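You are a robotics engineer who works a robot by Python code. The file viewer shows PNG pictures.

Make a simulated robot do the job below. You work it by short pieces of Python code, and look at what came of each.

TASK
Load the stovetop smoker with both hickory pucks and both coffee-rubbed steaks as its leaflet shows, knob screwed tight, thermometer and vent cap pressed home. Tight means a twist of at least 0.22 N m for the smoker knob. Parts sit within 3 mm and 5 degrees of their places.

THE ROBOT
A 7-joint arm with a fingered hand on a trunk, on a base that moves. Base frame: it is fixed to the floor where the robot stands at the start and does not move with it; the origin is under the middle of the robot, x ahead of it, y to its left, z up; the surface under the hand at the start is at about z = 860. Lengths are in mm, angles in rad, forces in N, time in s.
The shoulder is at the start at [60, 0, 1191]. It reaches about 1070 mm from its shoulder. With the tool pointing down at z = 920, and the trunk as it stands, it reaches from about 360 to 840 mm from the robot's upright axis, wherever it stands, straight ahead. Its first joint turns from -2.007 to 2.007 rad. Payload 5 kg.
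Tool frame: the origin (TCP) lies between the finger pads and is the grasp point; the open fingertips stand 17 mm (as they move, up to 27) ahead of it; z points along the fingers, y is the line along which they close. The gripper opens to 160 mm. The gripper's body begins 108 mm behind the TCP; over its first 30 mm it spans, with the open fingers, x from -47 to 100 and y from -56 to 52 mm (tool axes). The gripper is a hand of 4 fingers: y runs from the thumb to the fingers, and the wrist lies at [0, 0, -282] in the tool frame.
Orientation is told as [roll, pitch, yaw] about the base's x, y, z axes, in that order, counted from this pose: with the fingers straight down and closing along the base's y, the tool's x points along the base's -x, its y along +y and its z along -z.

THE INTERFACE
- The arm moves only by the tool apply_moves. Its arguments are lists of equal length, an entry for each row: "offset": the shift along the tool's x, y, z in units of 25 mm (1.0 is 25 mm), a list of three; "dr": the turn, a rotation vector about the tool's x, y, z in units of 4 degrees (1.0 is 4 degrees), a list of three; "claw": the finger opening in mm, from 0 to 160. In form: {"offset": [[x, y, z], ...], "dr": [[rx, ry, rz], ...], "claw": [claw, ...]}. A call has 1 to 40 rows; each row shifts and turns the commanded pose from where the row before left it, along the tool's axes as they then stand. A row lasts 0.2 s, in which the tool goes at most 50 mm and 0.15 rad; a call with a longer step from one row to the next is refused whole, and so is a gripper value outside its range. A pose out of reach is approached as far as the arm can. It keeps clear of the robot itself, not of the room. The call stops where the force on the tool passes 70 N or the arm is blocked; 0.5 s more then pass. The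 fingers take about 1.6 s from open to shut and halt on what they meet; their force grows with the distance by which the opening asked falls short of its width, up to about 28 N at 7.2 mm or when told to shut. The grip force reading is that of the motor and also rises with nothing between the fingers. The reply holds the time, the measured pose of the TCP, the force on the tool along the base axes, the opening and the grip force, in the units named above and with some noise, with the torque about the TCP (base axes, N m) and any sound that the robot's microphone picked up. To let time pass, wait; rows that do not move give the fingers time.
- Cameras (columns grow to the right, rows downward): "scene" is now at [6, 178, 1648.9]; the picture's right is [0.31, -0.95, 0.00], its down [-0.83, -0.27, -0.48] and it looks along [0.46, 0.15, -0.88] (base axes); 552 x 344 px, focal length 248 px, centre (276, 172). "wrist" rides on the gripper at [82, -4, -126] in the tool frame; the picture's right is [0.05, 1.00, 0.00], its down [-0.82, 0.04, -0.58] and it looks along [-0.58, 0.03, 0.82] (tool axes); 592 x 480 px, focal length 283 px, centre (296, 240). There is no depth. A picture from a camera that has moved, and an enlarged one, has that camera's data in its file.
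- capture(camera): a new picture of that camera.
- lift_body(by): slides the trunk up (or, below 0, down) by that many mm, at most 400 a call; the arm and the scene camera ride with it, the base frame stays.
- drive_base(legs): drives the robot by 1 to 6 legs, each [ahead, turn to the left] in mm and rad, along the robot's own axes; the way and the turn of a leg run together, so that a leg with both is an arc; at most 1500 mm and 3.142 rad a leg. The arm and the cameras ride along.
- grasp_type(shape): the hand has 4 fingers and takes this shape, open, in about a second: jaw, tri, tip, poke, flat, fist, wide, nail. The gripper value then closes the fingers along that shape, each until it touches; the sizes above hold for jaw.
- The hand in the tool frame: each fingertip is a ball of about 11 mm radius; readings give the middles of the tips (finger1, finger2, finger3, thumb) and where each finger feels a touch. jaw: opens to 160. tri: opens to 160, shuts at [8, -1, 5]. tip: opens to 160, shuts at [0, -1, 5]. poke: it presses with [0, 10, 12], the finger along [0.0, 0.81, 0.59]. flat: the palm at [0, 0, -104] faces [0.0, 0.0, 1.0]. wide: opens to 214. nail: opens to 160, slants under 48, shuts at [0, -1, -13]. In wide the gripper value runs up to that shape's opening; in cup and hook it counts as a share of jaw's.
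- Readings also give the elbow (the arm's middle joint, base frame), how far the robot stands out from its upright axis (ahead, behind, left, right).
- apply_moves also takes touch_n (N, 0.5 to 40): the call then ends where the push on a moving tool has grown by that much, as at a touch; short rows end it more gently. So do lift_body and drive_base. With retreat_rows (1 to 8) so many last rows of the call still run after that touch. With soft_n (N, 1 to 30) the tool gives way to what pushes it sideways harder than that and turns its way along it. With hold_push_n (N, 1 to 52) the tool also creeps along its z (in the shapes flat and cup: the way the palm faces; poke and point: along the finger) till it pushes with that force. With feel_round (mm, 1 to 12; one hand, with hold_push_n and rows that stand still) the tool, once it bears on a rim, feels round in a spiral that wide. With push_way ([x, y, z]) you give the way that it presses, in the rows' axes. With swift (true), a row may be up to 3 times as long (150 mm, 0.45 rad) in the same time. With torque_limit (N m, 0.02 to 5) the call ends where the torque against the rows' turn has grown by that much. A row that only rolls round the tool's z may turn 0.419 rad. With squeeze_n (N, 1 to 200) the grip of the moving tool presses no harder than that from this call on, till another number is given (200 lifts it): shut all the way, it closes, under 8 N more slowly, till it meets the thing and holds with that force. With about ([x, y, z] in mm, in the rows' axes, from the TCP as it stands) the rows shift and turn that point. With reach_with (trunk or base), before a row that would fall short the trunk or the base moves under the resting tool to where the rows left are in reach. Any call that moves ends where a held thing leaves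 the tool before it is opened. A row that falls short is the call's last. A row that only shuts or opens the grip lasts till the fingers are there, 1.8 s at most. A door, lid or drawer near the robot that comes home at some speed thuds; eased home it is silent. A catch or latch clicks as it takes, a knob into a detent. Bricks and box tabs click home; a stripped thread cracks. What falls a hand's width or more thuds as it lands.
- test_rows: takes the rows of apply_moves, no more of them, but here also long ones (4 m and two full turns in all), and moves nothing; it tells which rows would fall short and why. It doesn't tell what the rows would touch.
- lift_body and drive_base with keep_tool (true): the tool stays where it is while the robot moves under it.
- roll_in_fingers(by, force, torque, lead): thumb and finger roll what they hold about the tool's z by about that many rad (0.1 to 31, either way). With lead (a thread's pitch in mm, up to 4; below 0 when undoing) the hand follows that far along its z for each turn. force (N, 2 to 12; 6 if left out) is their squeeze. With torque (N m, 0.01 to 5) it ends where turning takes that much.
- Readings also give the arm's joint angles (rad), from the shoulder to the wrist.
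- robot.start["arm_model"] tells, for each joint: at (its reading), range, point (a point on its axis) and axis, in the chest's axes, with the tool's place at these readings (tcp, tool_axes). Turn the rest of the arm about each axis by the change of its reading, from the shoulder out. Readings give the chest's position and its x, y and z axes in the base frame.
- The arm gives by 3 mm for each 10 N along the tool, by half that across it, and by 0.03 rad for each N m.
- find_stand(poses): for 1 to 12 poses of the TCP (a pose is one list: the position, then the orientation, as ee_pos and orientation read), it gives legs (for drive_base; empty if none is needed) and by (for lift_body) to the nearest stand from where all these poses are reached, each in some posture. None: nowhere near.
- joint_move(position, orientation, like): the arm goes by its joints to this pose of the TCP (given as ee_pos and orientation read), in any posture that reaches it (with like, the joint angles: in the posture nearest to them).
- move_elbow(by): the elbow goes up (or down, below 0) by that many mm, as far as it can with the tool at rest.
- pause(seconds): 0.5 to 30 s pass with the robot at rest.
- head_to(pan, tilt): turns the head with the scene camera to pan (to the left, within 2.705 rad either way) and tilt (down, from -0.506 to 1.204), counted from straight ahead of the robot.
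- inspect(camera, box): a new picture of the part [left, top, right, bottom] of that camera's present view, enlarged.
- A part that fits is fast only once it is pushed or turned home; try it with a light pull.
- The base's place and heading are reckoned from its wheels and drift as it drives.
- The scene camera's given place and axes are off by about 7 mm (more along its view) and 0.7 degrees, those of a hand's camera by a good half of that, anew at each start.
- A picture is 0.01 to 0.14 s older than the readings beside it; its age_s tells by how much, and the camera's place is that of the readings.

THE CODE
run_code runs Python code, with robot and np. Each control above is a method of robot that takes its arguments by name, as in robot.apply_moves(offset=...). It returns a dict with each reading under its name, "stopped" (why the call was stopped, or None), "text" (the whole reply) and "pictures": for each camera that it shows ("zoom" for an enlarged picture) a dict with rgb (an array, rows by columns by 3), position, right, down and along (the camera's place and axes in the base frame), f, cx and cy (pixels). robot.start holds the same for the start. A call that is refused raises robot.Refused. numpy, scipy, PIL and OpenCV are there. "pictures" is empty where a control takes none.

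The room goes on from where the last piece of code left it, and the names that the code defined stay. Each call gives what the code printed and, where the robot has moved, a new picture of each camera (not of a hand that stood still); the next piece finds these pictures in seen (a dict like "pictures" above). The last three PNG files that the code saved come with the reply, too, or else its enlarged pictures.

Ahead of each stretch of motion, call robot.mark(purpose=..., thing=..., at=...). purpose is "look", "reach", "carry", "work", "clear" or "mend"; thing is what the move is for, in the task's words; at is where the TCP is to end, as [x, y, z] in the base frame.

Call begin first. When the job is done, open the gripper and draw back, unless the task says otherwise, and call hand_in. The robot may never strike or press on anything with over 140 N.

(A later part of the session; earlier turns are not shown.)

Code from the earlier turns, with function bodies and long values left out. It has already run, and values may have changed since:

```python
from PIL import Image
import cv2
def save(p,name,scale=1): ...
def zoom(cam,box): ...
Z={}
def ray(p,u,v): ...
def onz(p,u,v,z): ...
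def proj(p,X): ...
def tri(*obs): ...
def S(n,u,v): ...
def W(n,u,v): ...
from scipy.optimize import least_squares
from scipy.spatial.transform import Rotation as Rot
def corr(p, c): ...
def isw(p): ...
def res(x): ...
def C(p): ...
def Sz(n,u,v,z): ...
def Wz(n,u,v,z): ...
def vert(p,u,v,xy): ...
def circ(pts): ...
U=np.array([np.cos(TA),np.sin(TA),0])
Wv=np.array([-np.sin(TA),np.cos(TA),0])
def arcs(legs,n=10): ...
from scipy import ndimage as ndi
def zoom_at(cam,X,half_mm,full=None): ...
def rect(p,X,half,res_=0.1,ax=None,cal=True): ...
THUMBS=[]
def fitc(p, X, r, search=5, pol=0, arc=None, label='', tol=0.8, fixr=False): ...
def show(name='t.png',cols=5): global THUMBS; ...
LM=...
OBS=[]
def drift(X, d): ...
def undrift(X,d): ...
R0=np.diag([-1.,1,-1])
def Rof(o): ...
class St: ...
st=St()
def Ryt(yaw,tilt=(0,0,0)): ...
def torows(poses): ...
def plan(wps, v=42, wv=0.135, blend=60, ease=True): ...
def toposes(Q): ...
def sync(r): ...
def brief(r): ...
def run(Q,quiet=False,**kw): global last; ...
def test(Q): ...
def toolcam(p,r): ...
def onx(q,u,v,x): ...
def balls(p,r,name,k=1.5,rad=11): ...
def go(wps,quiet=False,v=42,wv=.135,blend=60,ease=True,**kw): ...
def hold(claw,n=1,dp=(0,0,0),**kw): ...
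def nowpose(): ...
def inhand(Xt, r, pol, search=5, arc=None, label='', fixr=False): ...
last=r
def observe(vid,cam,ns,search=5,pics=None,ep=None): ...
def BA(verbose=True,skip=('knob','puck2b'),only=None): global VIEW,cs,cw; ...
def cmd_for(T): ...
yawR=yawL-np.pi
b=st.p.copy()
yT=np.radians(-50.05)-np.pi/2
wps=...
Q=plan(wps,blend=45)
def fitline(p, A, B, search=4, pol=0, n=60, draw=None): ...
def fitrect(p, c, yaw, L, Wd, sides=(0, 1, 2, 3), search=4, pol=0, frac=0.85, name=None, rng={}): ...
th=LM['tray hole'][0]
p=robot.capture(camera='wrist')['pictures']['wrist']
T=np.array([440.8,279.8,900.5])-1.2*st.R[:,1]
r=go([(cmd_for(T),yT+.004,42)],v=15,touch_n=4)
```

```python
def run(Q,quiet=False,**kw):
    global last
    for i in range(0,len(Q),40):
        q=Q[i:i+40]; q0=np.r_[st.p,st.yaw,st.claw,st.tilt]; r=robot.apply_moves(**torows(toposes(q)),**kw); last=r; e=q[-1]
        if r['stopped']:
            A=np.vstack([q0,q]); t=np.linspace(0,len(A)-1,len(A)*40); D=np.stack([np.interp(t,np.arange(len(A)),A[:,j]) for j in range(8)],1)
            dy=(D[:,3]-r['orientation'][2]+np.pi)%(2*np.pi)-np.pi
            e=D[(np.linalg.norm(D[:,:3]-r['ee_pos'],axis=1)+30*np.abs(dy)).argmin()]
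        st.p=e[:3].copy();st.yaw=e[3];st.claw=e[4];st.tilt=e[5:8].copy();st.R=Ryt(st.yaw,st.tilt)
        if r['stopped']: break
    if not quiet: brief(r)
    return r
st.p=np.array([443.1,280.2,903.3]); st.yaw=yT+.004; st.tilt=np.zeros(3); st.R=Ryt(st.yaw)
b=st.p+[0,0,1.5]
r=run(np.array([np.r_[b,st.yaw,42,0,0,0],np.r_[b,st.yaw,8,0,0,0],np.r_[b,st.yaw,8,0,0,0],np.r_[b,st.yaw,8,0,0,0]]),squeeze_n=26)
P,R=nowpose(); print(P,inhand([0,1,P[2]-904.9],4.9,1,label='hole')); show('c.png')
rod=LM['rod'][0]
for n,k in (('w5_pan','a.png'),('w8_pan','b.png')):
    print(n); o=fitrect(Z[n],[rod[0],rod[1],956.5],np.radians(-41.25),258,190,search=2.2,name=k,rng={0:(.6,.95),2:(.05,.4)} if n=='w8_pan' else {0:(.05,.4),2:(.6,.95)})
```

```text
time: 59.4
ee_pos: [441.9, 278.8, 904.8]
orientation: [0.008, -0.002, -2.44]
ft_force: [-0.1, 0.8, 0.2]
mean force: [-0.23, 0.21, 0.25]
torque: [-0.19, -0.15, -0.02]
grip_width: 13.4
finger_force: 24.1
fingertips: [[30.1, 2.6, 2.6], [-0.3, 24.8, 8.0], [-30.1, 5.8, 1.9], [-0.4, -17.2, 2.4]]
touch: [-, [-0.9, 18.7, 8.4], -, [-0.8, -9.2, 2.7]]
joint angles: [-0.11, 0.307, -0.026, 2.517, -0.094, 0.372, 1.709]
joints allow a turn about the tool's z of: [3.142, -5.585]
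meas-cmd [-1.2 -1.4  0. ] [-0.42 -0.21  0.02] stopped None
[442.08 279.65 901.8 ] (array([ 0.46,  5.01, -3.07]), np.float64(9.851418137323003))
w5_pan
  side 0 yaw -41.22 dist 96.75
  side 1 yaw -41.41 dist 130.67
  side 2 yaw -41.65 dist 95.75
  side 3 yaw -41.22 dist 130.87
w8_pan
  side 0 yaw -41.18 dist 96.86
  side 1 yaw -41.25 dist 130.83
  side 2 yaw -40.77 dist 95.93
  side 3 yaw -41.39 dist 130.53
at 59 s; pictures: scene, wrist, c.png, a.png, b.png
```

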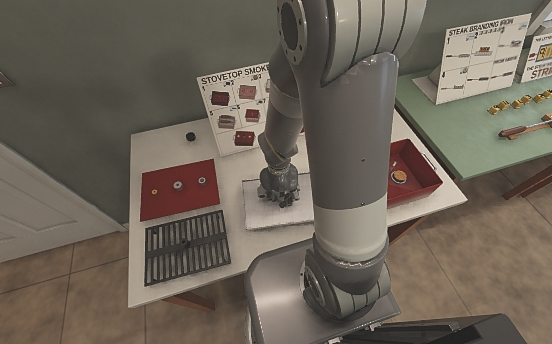

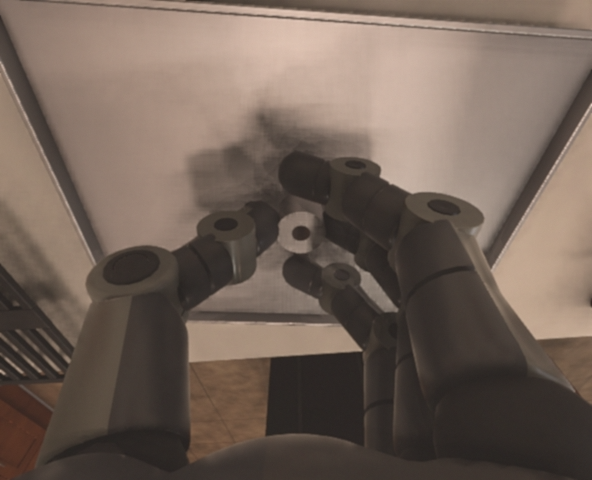

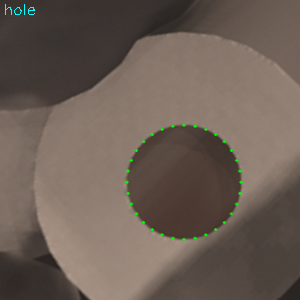

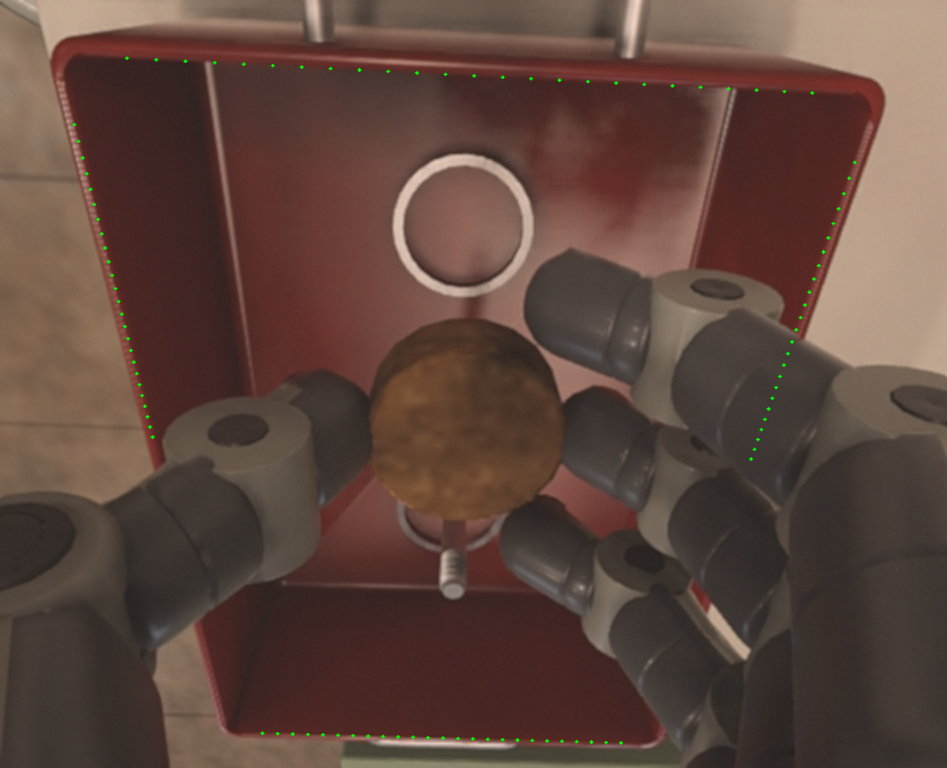

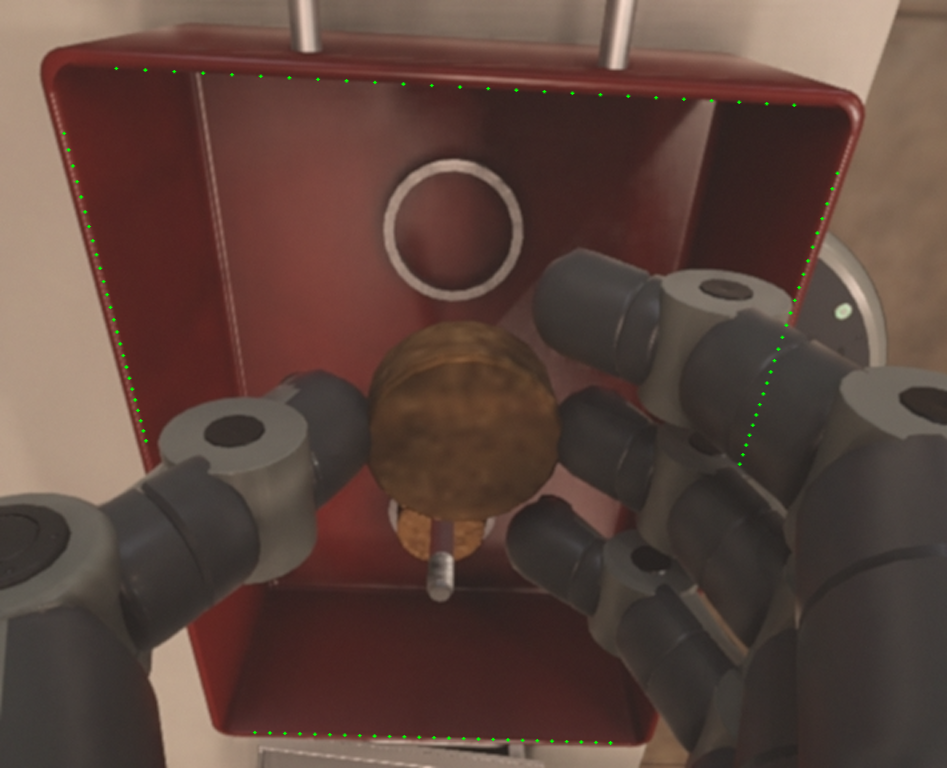

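```python
def make_model(p,c,yaw,segs,circs):
    # segs: (A,B,pol,search) in the object's frame; refined in the reference picture where the object stands level
    R=Rot.from_euler('z',yaw).as_matrix(); im=cv2.resize(p['rgb'],None,fx=1.6,fy=1.6,interpolation=cv2.INTER_CUBIC); S_=[]
    for A,B,pol,se in segs:
        a,b=fitline(p,c+R@A,c+R@B,se,pol,draw=im); S_.append((R.T@(a-c),R.T@(b-c),pol)); print('  seg',S_[-1][0],S_[-1][1])
    return dict(segs=S_,circs=circs),im
def track(M,c,R,search=(8,2),p=None,name=None):
    p=p or robot.capture(camera='wrist')['pictures']['wrist']; q=C(p); o=q['position']; c=np.array(c,float)
    for it,se in enumerate(search):
        im=cv2.resize(p['rgb'],None,fx=1.6,fy=1.6,interpolation=cv2.INTER_CUBIC); pl=[];cr=[]
        for A,B,pol in M['segs']:
            a,b=fitline(p,c+R@A,c+R@B,se,pol,draw=im); n=np.cross(a-o,b-o); pl.append(n/np.linalg.norm(n))
        for X,r_,pol in M['circs']:
            Y,d,ob=fitc(zoom_at('wrist',c+R@X,r_+8),c+R@X,r_,min(se,5),pol,label='hole'); cr.append(((Y-o)/np.linalg.norm(Y-o),np.linalg.norm(Y-o)*2*r_/d))
            if it<len(search)-1: THUMBS.pop()
        def f(x):
            R2=Rot.from_rotvec(x[3:]).as_matrix()@R; c2=c+x[:3]; r=[]
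            for (A,B,_),n in zip(M['segs'],pl): r+=[(c2+R2@A-o)@n/.15,(c2+R2@B-o)@n/.15]
            for (X,r_,_),(d,D) in zip(M['circs'],cr):
                v=c2+R2@X-o; r+=list(np.cross(v,d)/.05)+[(np.linalg.norm(v)-D)/1.5]
            return np.r_[r,x[:3]/20,x[3:]/.2]
        s=least_squares(f,np.zeros(6),loss='soft_l1',f_scale=2); R=Rot.from_rotvec(s.x[3:]).as_matrix()@R; c=c+s.x[:3]
    sd=np.sqrt(np.diag(np.linalg.inv(s.jac.T@s.jac)))
    print('  obj',c,'rpy',Rot.from_matrix(R).as_euler('xyz',degrees=True),'cost',round(s.cost,1),'sd',sd[:3],np.degrees(sd[3:]))
    if name: Image.fromarray(im).save(name)
    return c,R
P,R=nowpose(); h,_=inhand([0.4,5,P[2]-904.9],4.9,1); THUMBS.clear(); cT=P+R@h
p=robot.capture(camera='wrist')['pictures']['wrist']; zf=883.2-904.9; A=np.array
Mtray,im=make_model(p,cT,np.radians(-50.07),[(A([-123,75,zf]),A([-123,-20,zf]),-1,2.5),(A([123,-5,zf]),A([123,75,zf]),-1,2.5),(A([-90,-88.5,zf]),A([60,-88.5,zf]),-1,2.5),(A([100,89,-13.1]),A([-90,89,-13.1]),0,1.5)],[(np.zeros(3),4.93,1)])
Image.fromarray(im).save('a.png')
cT,RT=track(Mtray,cT,Rot.from_euler('z',np.radians(-50.07)).as_matrix(),search=(2,)); THUMBS.clear()
hT,RhT=R.T@(cT-P),R.T@RT
robot.mark(purpose='carry',thing='drip tray',at=[704,0,905])
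r=go([(st.p+[0,0,45]+Wv*5,st.yaw,8)],v=15,squeeze_n=18)
P,R=nowpose(); cT,RT=track(Mtray,P+R@hT,R@RhT,search=(10,3,1.5),name='b.png'); hT,RhT=R.T@(cT-P),R.T@RT; print(hT); THUMBS.clear()
```

```text
seg [-123.83   75.    -21.7 ] [-124.17  -20.    -21.7 ]
  seg [123.57  -5.   -21.7 ] [123.57  75.   -21.7 ]
  seg [-90.  -89.1 -21.7] [ 60.   -89.67 -21.7 ]
  seg [100.    88.71 -13.1 ] [-90.    89.36 -13.1 ]
  obj [445.67 276.16 904.94] rpy [ -0.02  -0.01 -50.09] cost 1.4 sd [0.06 0.06 0.09] [0.07 0.06 0.06]
time: 60.9
ee_pos: [446.6, 284.2, 949.7]
orientation: [-0.003, 0.001, -2.441]
ft_force: [0.4, 1.0, -3.3]
torque: [0.01, 0.0, 0.04]
grip_width: 11.1
finger_force: 16.0
fingertips: [[29.8, 5.4, 2.7], [-0.3, 24.8, 8.0], [-30.4, 7.8, 3.9], [-0.3, -18.9, 4.0]]
touch: [-, [-1.5, 16.5, 7.2], -, [-1.1, -7.7, 4.5]]
joint angles: [-0.099, 0.178, -0.024, 2.492, -0.127, 0.545, 1.646]
joints allow a turn about the tool's z of: [3.316, -5.411]
meas-cmd [ 0.2   0.25 -0.1 ] [ 0.17  0.07 -0.04] stopped None
  obj [451.2  282.36 955.28] rpy [  0.18   1.28 -49.99] cost 47.9 sd [0.13 0.14 0.24] [0.12 0.14 0.24]
[ 3.49  4.8  -6.59]
at 61 s; pictures: scene, wrist, a.png, b.png
```

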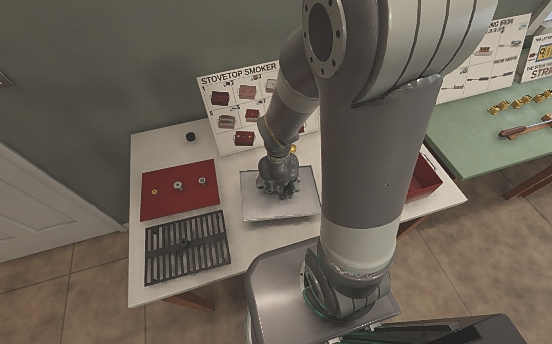

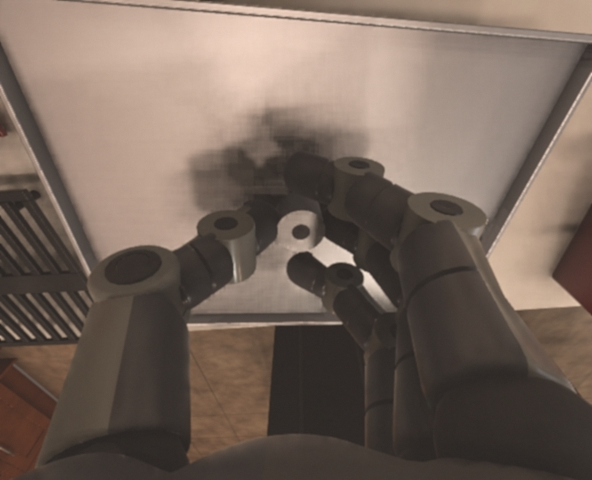

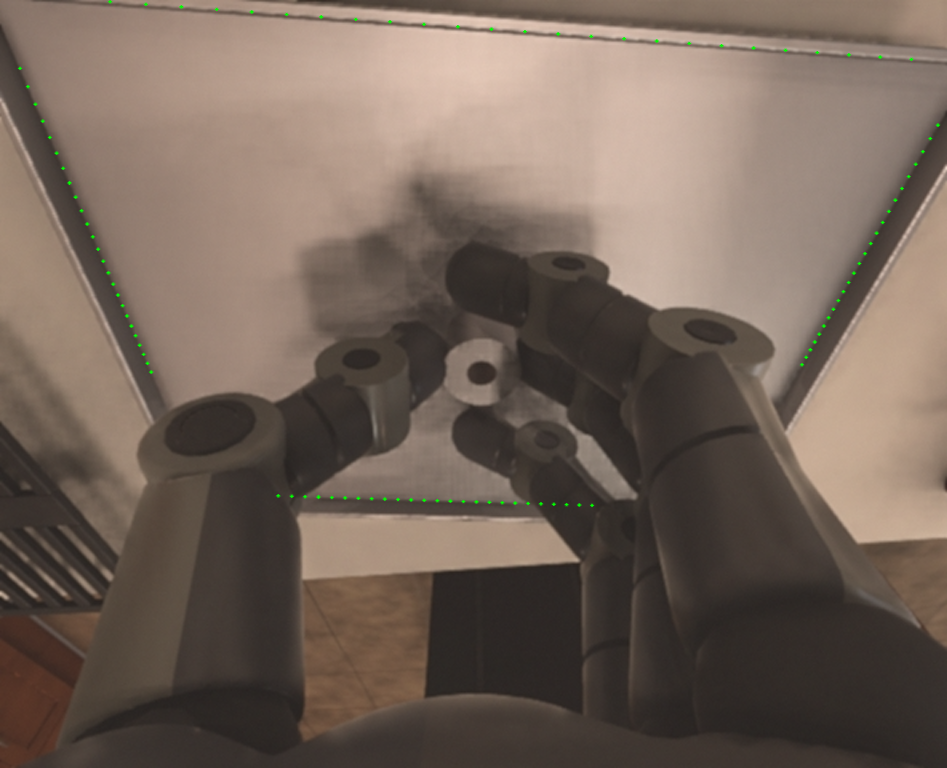

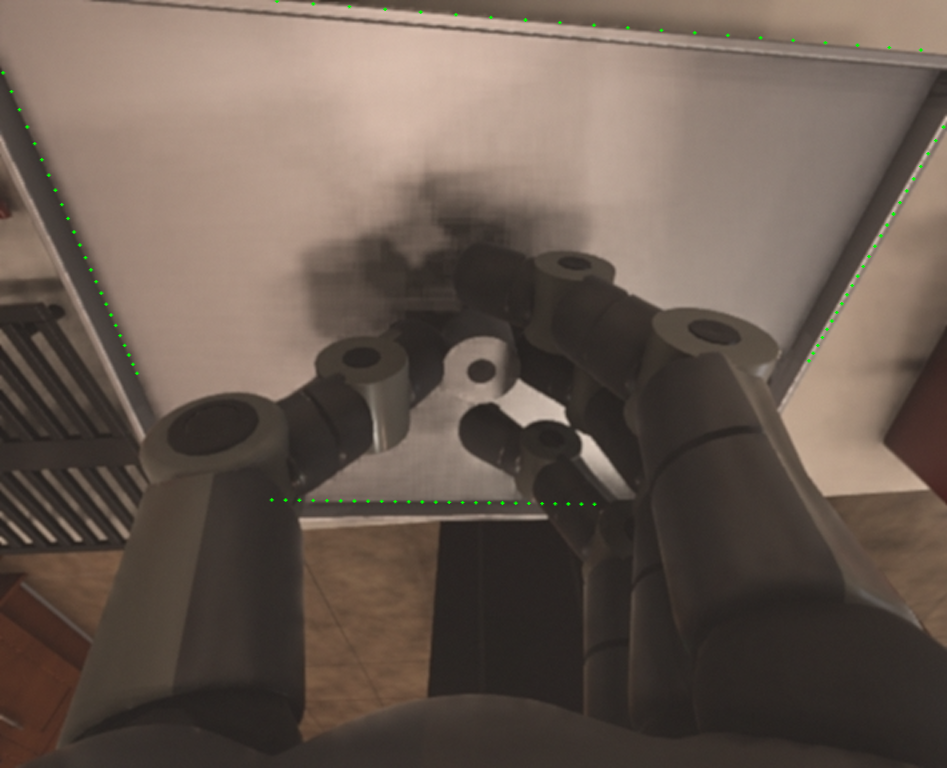

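```python
a,b,pol=Mtray['segs'][2]; Mtray['segs'][2]=(a+(b-a)*.13,a+(b-a)*.85,pol)
hT0=np.array([0.6,4.8,-3.2]); RT0=Rot.from_euler('z',np.radians(-50.07)).as_matrix()
for pitch in (1,2.5):
    c_,R_=track(Mtray,P+R@hT0,RT0@Rot.from_euler('y',pitch,degrees=True).as_matrix(),search=(4,2,1.2),name='b.png'); print(R.T@(c_-P))
THUMBS.clear()
```

```text
obj [451.24 282.42 955.38] rpy [  0.15   1.3  -50.16] cost 42.7 sd [0.13 0.13 0.22] [0.13 0.14 0.21]
[ 3.56  4.78 -6.69]
  obj [449.01 280.23 950.62] rpy [ -0.12   3.63 -50.43] cost 1.3 sd [0.06 0.06 0.09] [0.06 0.06 0.06]
[ 0.44  5.02 -1.93]
at 61 s; pictures: b.png
```

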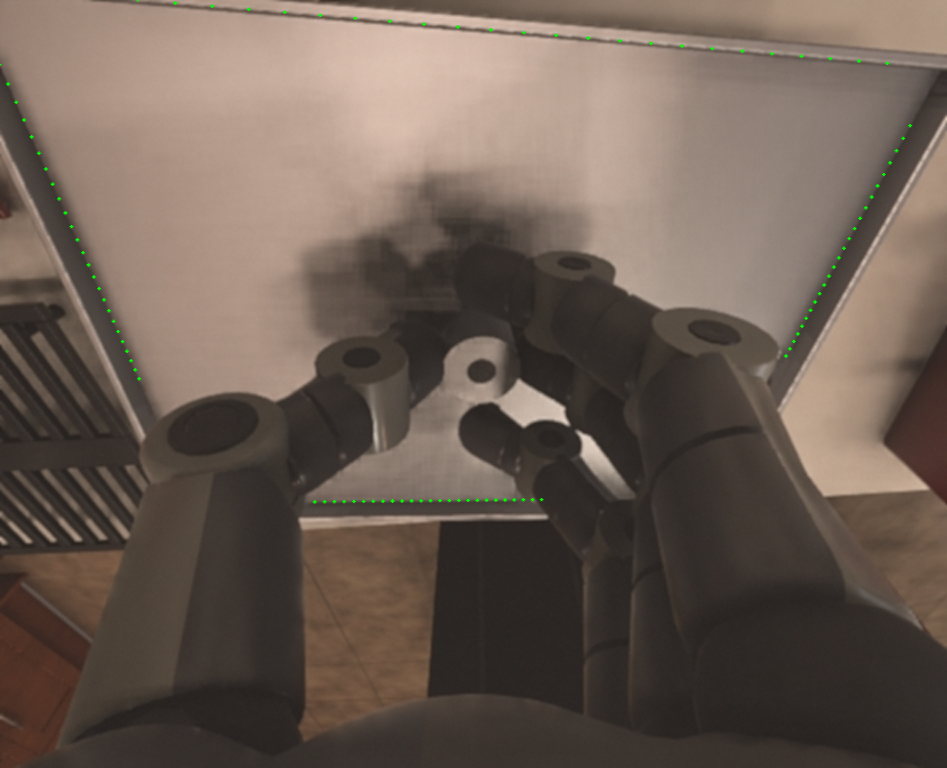

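```python
hT,RhT=R.T@(c_-P),R.T@R_
def wp_for(c,Robj,h,Rh,claw,PR=None):
    # waypoint that brings the held thing to (c,Robj), with the arm's present error taken out
    P,R=PR or nowpose(); Rd=Robj@Rh.T; Pd=np.array(c,float)-Rd@h
    Rc=Rd@R.T@st.R; Pc=Pd+(st.p-P)
    yaw=Rot.from_matrix(Rc@R0).as_euler('xyz')[2]; yaw=st.yaw+(yaw-st.yaw+np.pi)%(2*np.pi)-np.pi
    return (Pc,yaw,claw,Rot.from_matrix(Rof([0,0,yaw]).T@Rc).as_rotvec())
YP=np.radians(-41.25); RP=Rot.from_euler('z',YP).as_matrix(); rod=LM['rod'][0].copy(); print(rod)
w2=wp_for([rod[0],rod[1],1058],RP,hT,RhT,8); w3=wp_for([rod[0],rod[1],1027],RP,hT,RhT,8); print(w2)
w1=(np.array([st.p[0]+25,st.p[1]-10,1056]),st.yaw+.03,8,w2[3])
Q=plan([w1,w2,w3],v=30,blend=40); r=test(Q)
if r['text'].startswith('every'):
    r=run(Q)
    P,R=nowpose(); cT,RT=track(Mtray,P+R@hT,R@RhT,search=(3,1.2),name='b.png'); hT,RhT=R.T@(cT-P),R.T@RT; print(hT,'bottom hole',cT+RT@[0,0,-24],rod); THUMBS.clear()
```

```text
[703.99   0.26 994.29]
(array([ 700.96,    3.28, 1056.87]), np.float64(-2.2801921767852207), 8, array([-0.06,  0.  ,  0.  ]))
18 every row is in reach
fingertips at the last pose, as now bent (base frame): [[723.0, 22.0, 1022.0], [719.0, -14.0, 1018.0], [686.0, -26.0, 1021.0], [686.0, 14.0, 1019.0]]
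time: 65.0
ee_pos: [700.5, 2.8, 1024.4]
orientation: [0.063, 0.003, -2.285]
ft_force: [0.6, -1.2, -2.5]
torque: [0.02, -0.02, 0.02]
grip_width: 11.1
finger_force: 12.4
fingertips: [[30.5, 6.8, 4.1], [-0.2, 23.8, 7.7], [-30.3, 11.0, 5.2], [0.5, -20.3, 4.5]]
touch: [-, [-1.2, 15.9, 7.9], -, [-0.8, -9.6, 4.9]]
joint angles: [0.44, 0.264, -0.489, 2.124, -0.096, 0.855, 0.335]
joints allow a turn about the tool's z of: [4.712, -3.491]
meas-cmd [-0.46 -0.48 -1.47] [ 0.08 -0.04 -0.28] stopped None
  obj [ 702.38   -0.   1023.8 ] rpy [  0.7   -1.18 -41.8 ] cost 18.1 sd [0.08 0.1  0.15] [0.09 0.09 0.09]
[-0.28  3.55 -0.16] bottom hole [702.94  -0.11 999.81] [703.99   0.26 994.29]
at 65 s; pictures: scene, wrist, b.png
```

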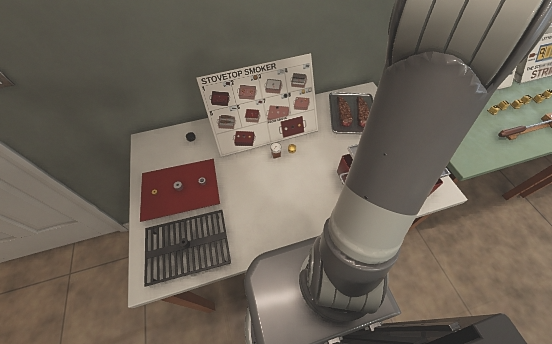

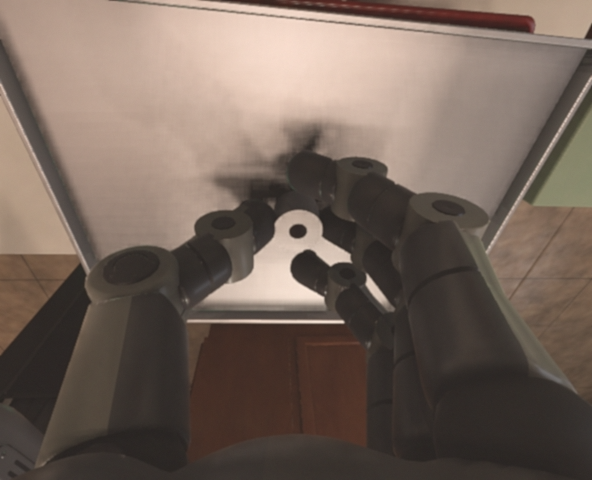

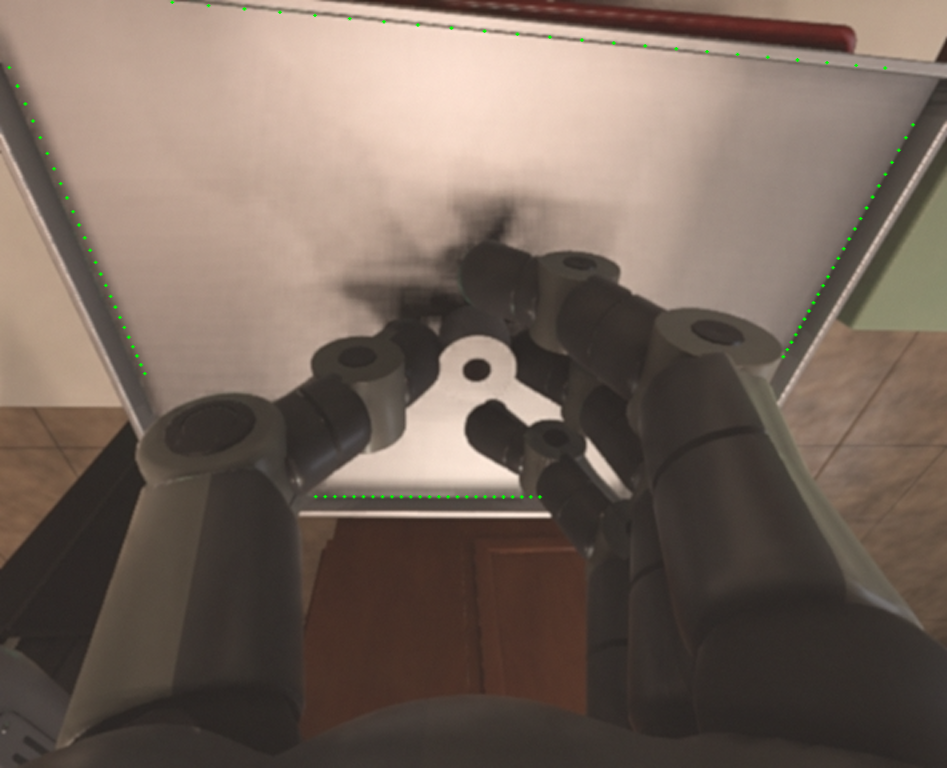

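```python
pref=p; cref=np.array([445.67,276.16,904.9])
r=hold(0,2,squeeze_n=17)
Mtray,im=make_model(pref,cref,np.radians(-50.07),[(A([-123,75,zf]),A([-123,-20,zf]),-1,2.5),(A([123,-5,zf]),A([123,75,zf]),-1,2.5),(A([-70,-89.3,zf]),A([37,-89.3,zf]),-1,2),(A([60,88.5,-13.1]),A([-60,89,-13.1]),-1,1.2),(A([100,92,-13.1]),A([-20,92,-13.1]),0,1.)],[(np.zeros(3),4.93,1)])
Image.fromarray(im).save('a.png')
P,R=nowpose(); cT,RT=track(Mtray,P+R@(hT+[.5,0,-1]),R@RhT,search=(3,1.5,1),name='b.png'); hT,RhT=R.T@(cT-P),R.T@RT; print(hT,'bottom hole',cT+RT@[0,0,-24],rod); THUMBS.clear()
pz=zoom('wrist',[300,0,592,100]); save(pz,'c.png',1.6)
```

```text
time: 65.6
ee_pos: [700.8, 2.9, 1024.4]
orientation: [0.063, 0.003, -2.285]
ft_force: [-0.5, -0.5, -3.4]
mean force: [-0.62, -0.26, -2.96]
torque: [0.0, 0.02, -0.01]
grip_width: 10.4
finger_force: 17.0
fingertips: [[29.6, 5.2, 3.8], [-0.2, 23.8, 7.7], [-30.4, 7.8, 3.7], [0.5, -20.3, 4.5]]
touch: [-, [-0.9, 15.8, 8.1], -, [-0.5, -9.9, 4.4]]
joint angles: [0.438, 0.262, -0.489, 2.126, -0.096, 0.855, 0.337]
joints allow a turn about the tool's z of: [4.712, -3.491]
meas-cmd [-0.16 -0.38 -1.47] [ 0.08 -0.04 -0.28] stopped None
  seg [-123.88   75.    -21.7 ] [-124.21  -20.    -21.7 ]
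  seg [123.6  -5.  -21.7] [123.6  75.  -21.7]
  seg [-70.   -89.49 -21.7 ] [ 37.   -89.21 -21.7 ]
  seg [ 60.    88.16 -13.1 ] [-60.    88.51 -13.1 ]
  seg [100.    91.25 -13.1 ] [-20.    91.29 -13.1 ]
  obj [ 702.94    0.23 1024.12] rpy [ -0.4   -1.22 -42.27] cost 23.7 sd [0.09 0.11 0.15] [0.11 0.08 0.1 ]
[ 0.03  3.71 -0.47] bottom hole [ 703.21   -0.24 1000.12] [703.99   0.26 994.29]
at 66 s; pictures: scene, wrist, a.png, b.png, c.png
```

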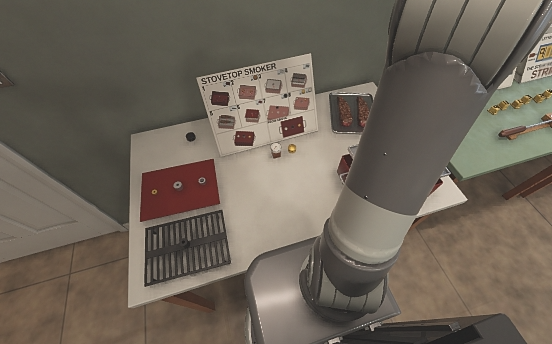

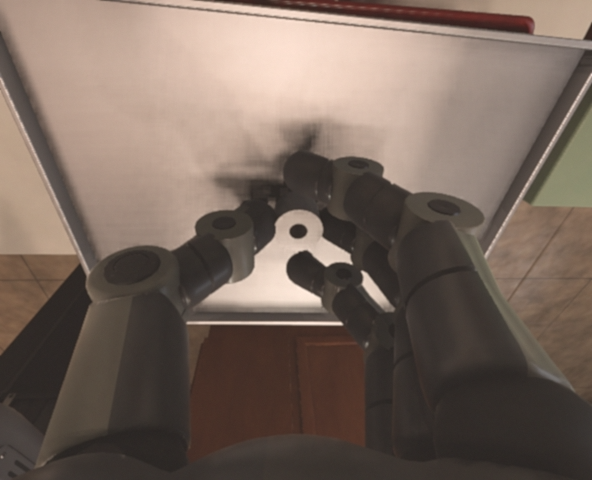

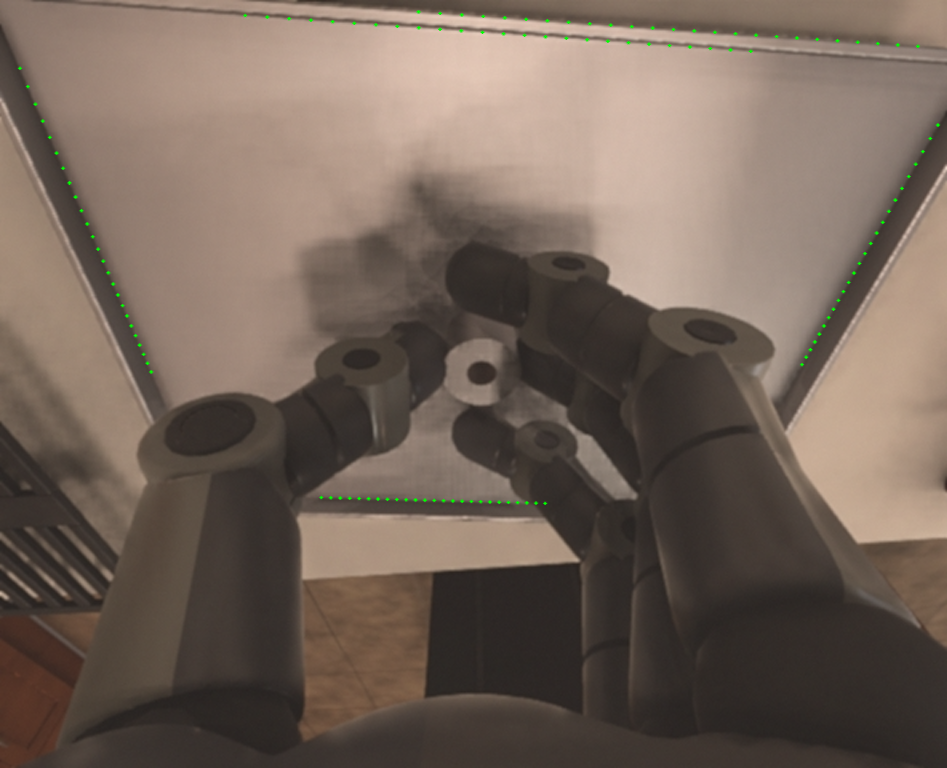

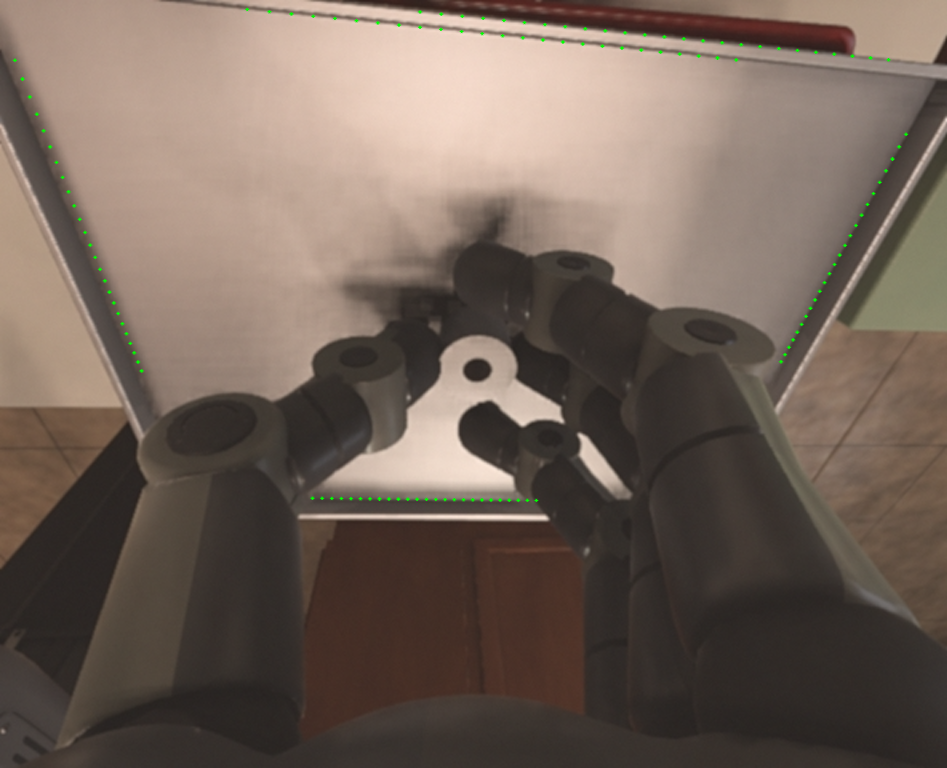

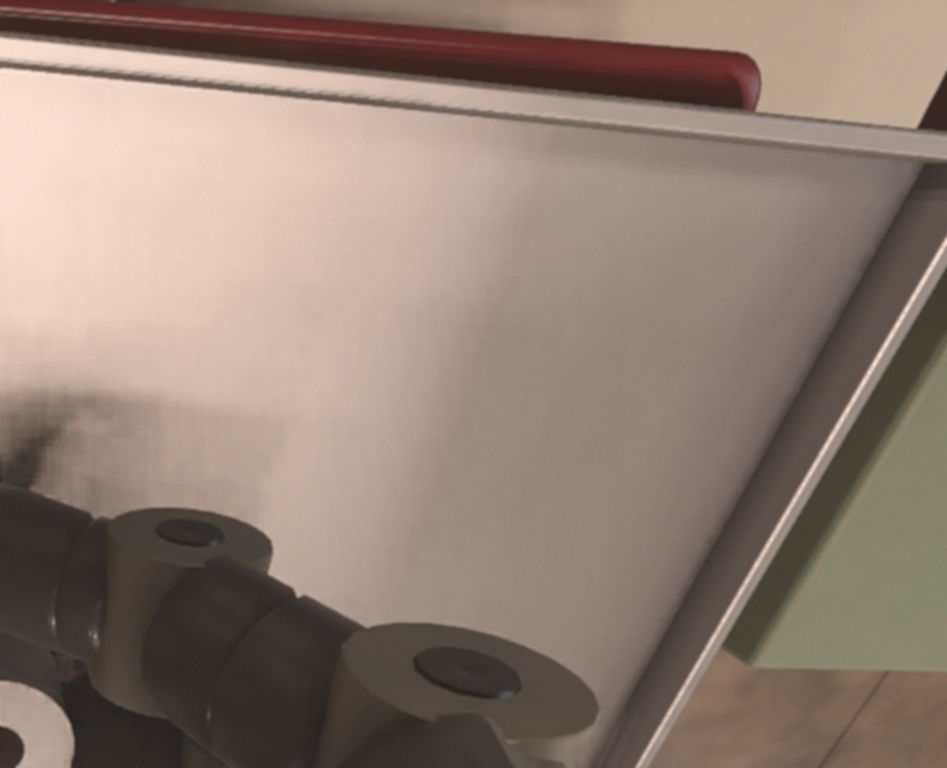

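```python
zr=-13.1
Mtray=dict(segs=[(A([-126,60,zr]),A([-126,-30,zr]),0),(A([126,-20,zr]),A([126,50,zr]),-1),(A([-65,-91.3,zr]),A([35,-91.3,zr]),-1),(A([75,91.3,zr]),A([-10,91.3,zr]),-1)],circs=[(np.zeros(3),4.93,1)])
for dz in (0,1.5):
    c_,R_=track(Mtray,cT+dz*(C(seen['wrist'])['position']-cT)/150,RP@Rot.from_euler('yz',[-.5,-.6],degrees=True).as_matrix(),search=(3,1.5,1),name='b.png'); print(R.T@(c_-P),'bottom hole',c_+R_@[0,0,-24],rod); THUMBS.clear()
o=fitrect(pz,[rod[0],rod[1],956],YP,269,200,sides=(2,),search=2.5,pol=1,rng={2:(.06,.33)},name='c.png')
o=fitrect(Z['w8_pan'],[rod[0],rod[1],956],YP,269,200,sides=(2,),search=2.5,pol=1,rng={2:(.06,.33)})
```

```text
obj [ 702.91    0.18 1024.23] rpy [ -0.95  -1.   -42.  ] cost 15.3 sd [0.07 0.09 0.13] [0.08 0.08 0.12]
[-0.03  3.72 -0.59] bottom hole [ 702.95   -0.39 1000.24] [703.99   0.26 994.29]
  obj [ 702.91    0.19 1024.25] rpy [ -0.96  -1.   -42.  ] cost 15.3 sd [0.07 0.09 0.13] [0.08 0.08 0.12]
[-0.02  3.72 -0.6 ] bottom hole [ 702.96   -0.39 1000.25] [703.99   0.26 994.29]
  side 2 yaw -41.31 dist 100.08
  side 2 yaw -41.19 dist 99.36
at 66 s; pictures: b.png, c.png
```

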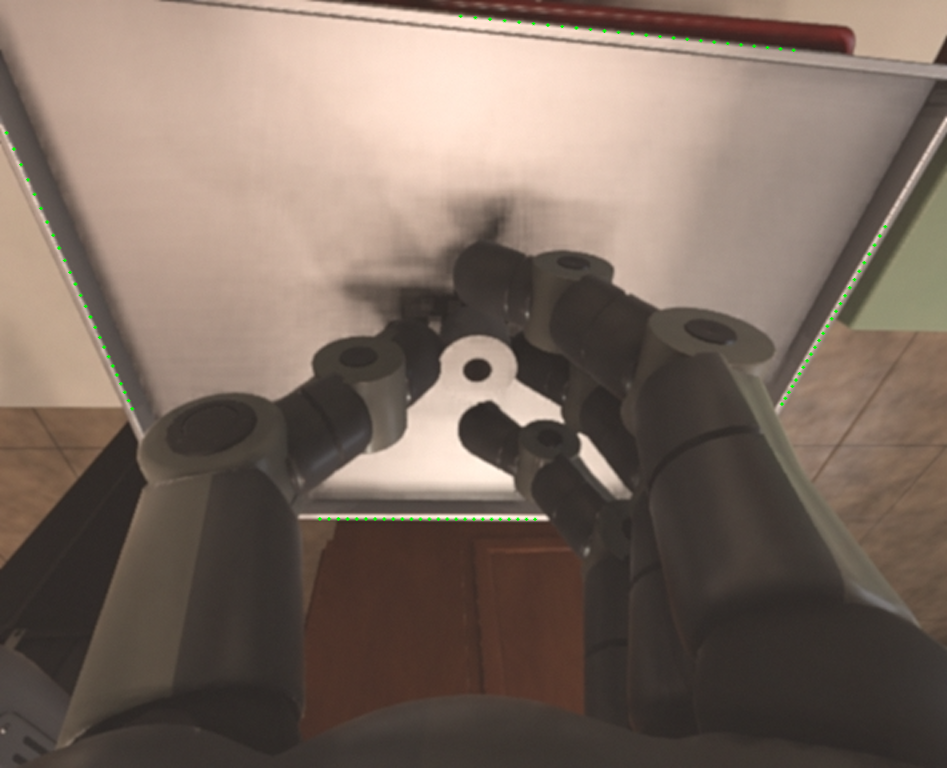

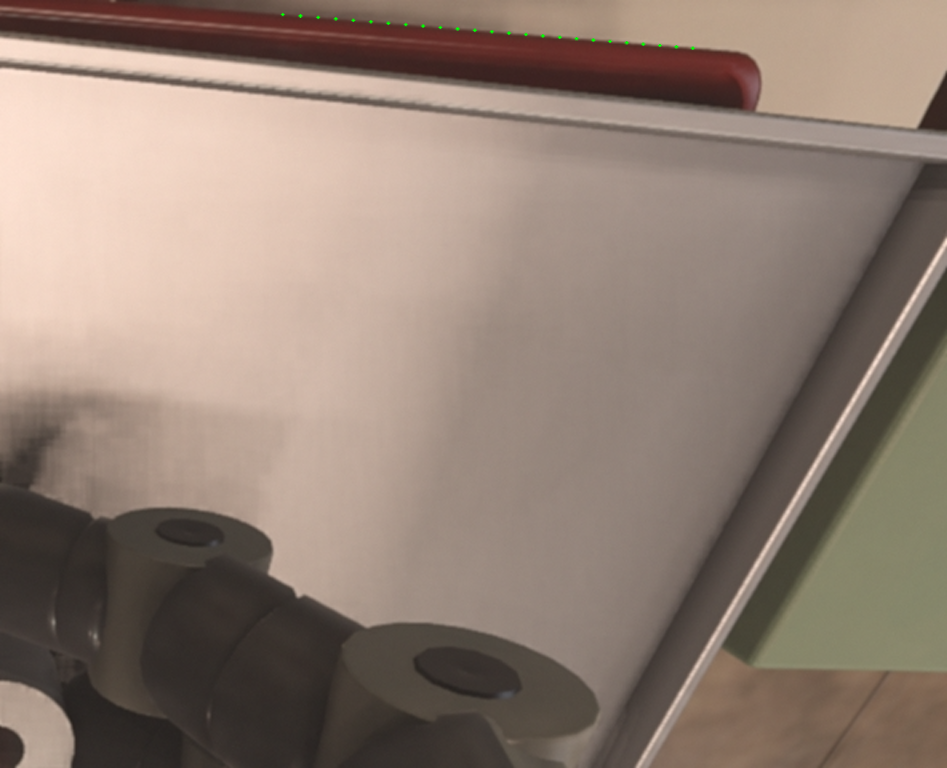

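```python
R_=Rot.from_euler('xyz',[-.7,-1,-42],degrees=True).as_matrix(); hT,RhT=R.T@(c_-P),R.T@R_
PR=(P,R); tg=rod+0.3*Wv
w=wp_for([tg[0],tg[1],1022],RP,hT,RhT,0,PR); w2=(w[0]-[0,0,14],)+w[1:]
Q=np.vstack([plan([w],v=2,wv=.012,ease=False)]); Q=np.vstack([Q,Q[-1]]+[Q[-1]-np.r_[0,0,dz,np.zeros(5)] for dz in (2,4,6,8,11,14,17,20)])
r=run(Q,touch_n=4)
P,R=nowpose(); cT,RT=track(Mtray,P+R@hT,R@RhT,search=(2,1),name='b.png'); show('a.png')
```

```text
time: 68.4
ee_pos: [701.4, 2.8, 1002.6]
orientation: [0.044, 0.015, -2.269]
ft_force: [0.1, 0.3, -3.5]
torque: [0.01, -0.03, 0.01]
grip_width: 10.3
finger_force: 17.2
fingertips: [[29.6, 5.2, 3.8], [-0.2, 23.8, 7.7], [-30.4, 7.8, 3.7], [0.0, -19.0, 4.0]]
touch: [-, [-0.6, 15.3, 7.8], -, [-1.0, -9.6, 4.9]]
joint angles: [0.48, 0.309, -0.463, 2.131, -0.019, 0.81, 0.271]
joints allow a turn about the tool's z of: [4.712, -4.014]
meas-cmd [-0.79 -0.75 -1.08] [ 0.12  0.06 -0.11] stopped None
  obj [ 704.55    1.79 1002.73] rpy [ -0.24  -0.23 -41.47] cost 8.5 sd [0.06 0.08 0.12] [0.08 0.07 0.14]
at 68 s; pictures: scene, wrist, b.png, a.png
```

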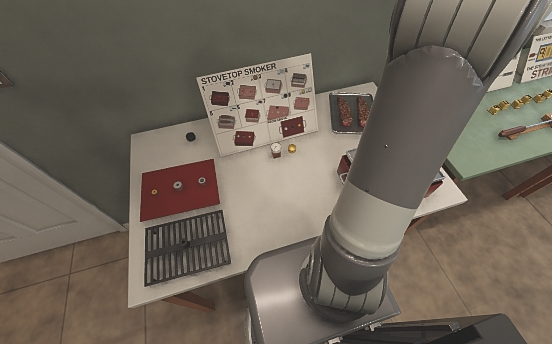

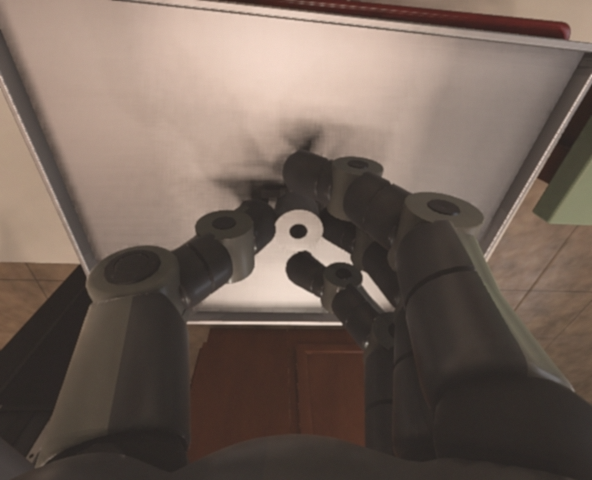

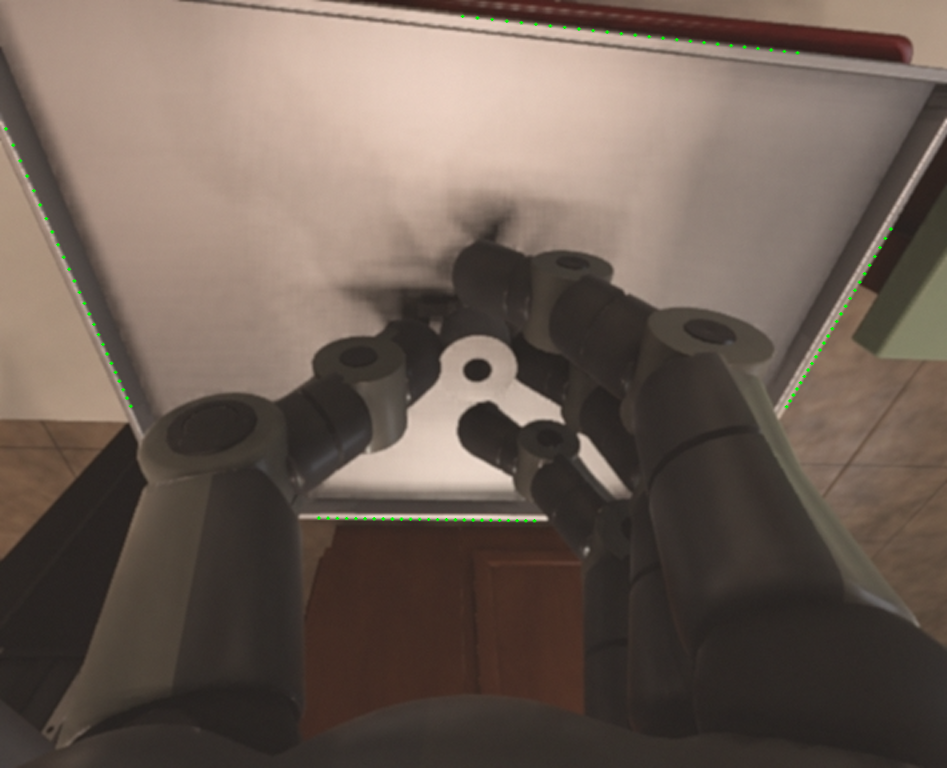

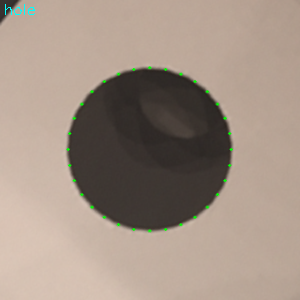

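```python
b=st.p+[-.3,-.7,0]
Q=np.array([np.r_[b-[0,0,dz],st.yaw,0,st.tilt] for dz in list(np.arange(5,86,5))+[88,91,93.5,96,98,100]])
r=run(Q,touch_n=5)
P,R=nowpose(); print(P,inhand(hT,4.93,1,label='hole')); show('a.png')
```

```text
time: 73.1
ee_pos: [701.5, 1.4, 911.2]
orientation: [0.044, 0.015, -2.269]
ft_force: [-0.1, 1.1, -1.7]
torque: [0.06, 0.08, -0.01]
grip_width: 8.3
finger_force: 17.2
fingertips: [[29.6, 5.2, 3.8], [0.0, 22.7, 8.4], [-30.4, 7.8, 3.7], [0.0, -19.9, 5.0]]
touch: [-, [-2.1, 15.8, 8.7], -, [0.1, -10.4, 6.1]]
joint angles: [0.576, 0.499, -0.363, 2.159, 0.192, 0.567, 0.209]
joints allow a turn about the tool's z of: [4.363, -4.189]
stopped in row 21: the force on the tool changed by as much as was asked; the commanded pose now lies on the row's line, as far along as the tool got
meas-cmd [-0.39 -1.45  0.  ] [ 0.12  0.06 -0.11] stopped stopped in row 21: the force on the tool changed by as much as was asked; the commanded pose now lies on the row's line, as far along as the tool got
[700.73   1.99 910.75] (array([ 0.13,  3.16, -0.62]), np.float64(9.884011683516091))
at 73 s; pictures: scene, wrist, a.png
```

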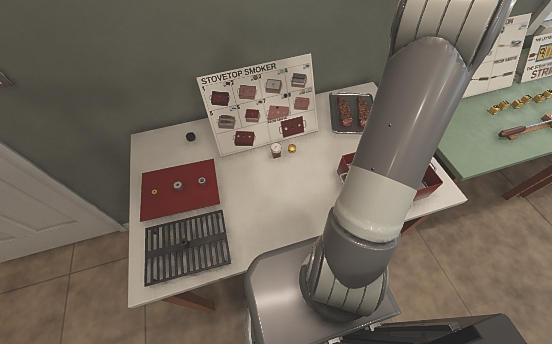

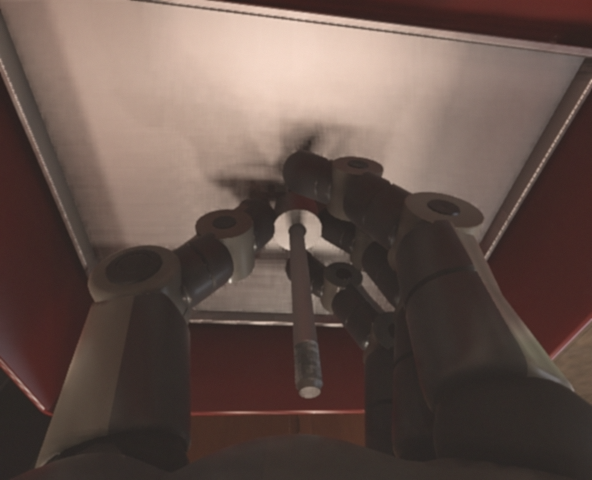

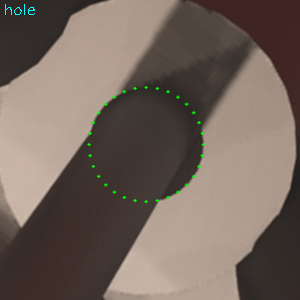

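```python
robot.mark(purpose='clear',thing='drip tray',at=[702,2,1030])
r=hold(44,1)
P,R=nowpose()
M2=dict(segs=[(A([-126,55,zr]),A([-126,-20,zr]),-1),(A([126,-10,zr]),A([126,55,zr]),-1),(A([-65,-91.3,zr]),A([-20,-91.3,zr]),-1),(A([90,91.3,zr]),A([-10,91.3,zr]),-1)],circs=[(np.zeros(3),12.7,0)])
c_,R_=track(M2,[703,0.5,910],RP,search=(3,1.5,1),name='b.png'); 
X=LM['rod'][0]; print(fitc(zoom_at('wrist',X,9),X,2.97,4,0,label='rod')[:2]); show('a.png')
```

```text
time: 74.8
ee_pos: [703.1, 1.2, 911.0]
orientation: [0.045, 0.014, -2.269]
ft_force: [1.4, -0.3, 0.0]
mean force: [-0.16, 0.33, -0.02]
torque: [-0.02, -0.01, 0.0]
grip_width: 44.8
finger_force: 0.0
fingertips: [[29.8, 32.0, 6.2], [0.3, 33.0, 6.6], [-29.7, 31.9, 5.7], [-0.1, -35.0, 4.5]]
joint angles: [0.578, 0.501, -0.363, 2.159, 0.194, 0.565, 0.209]
joints allow a turn about the tool's z of: [4.363, -4.189]
meas-cmd [ 1.21 -1.65 -0.2 ] [ 0.04  0.05 -0.11] stopped None
  obj [702.88  -0.53 911.96] rpy [ -0.4    0.3  -42.81] cost 7.6 sd [0.07 0.08 0.12] [0.09 0.07 0.09]
(array([700.78,  -2.76, 994.29]), np.float64(6.203214749221586))
at 75 s; pictures: scene, wrist, b.png, a.png
```

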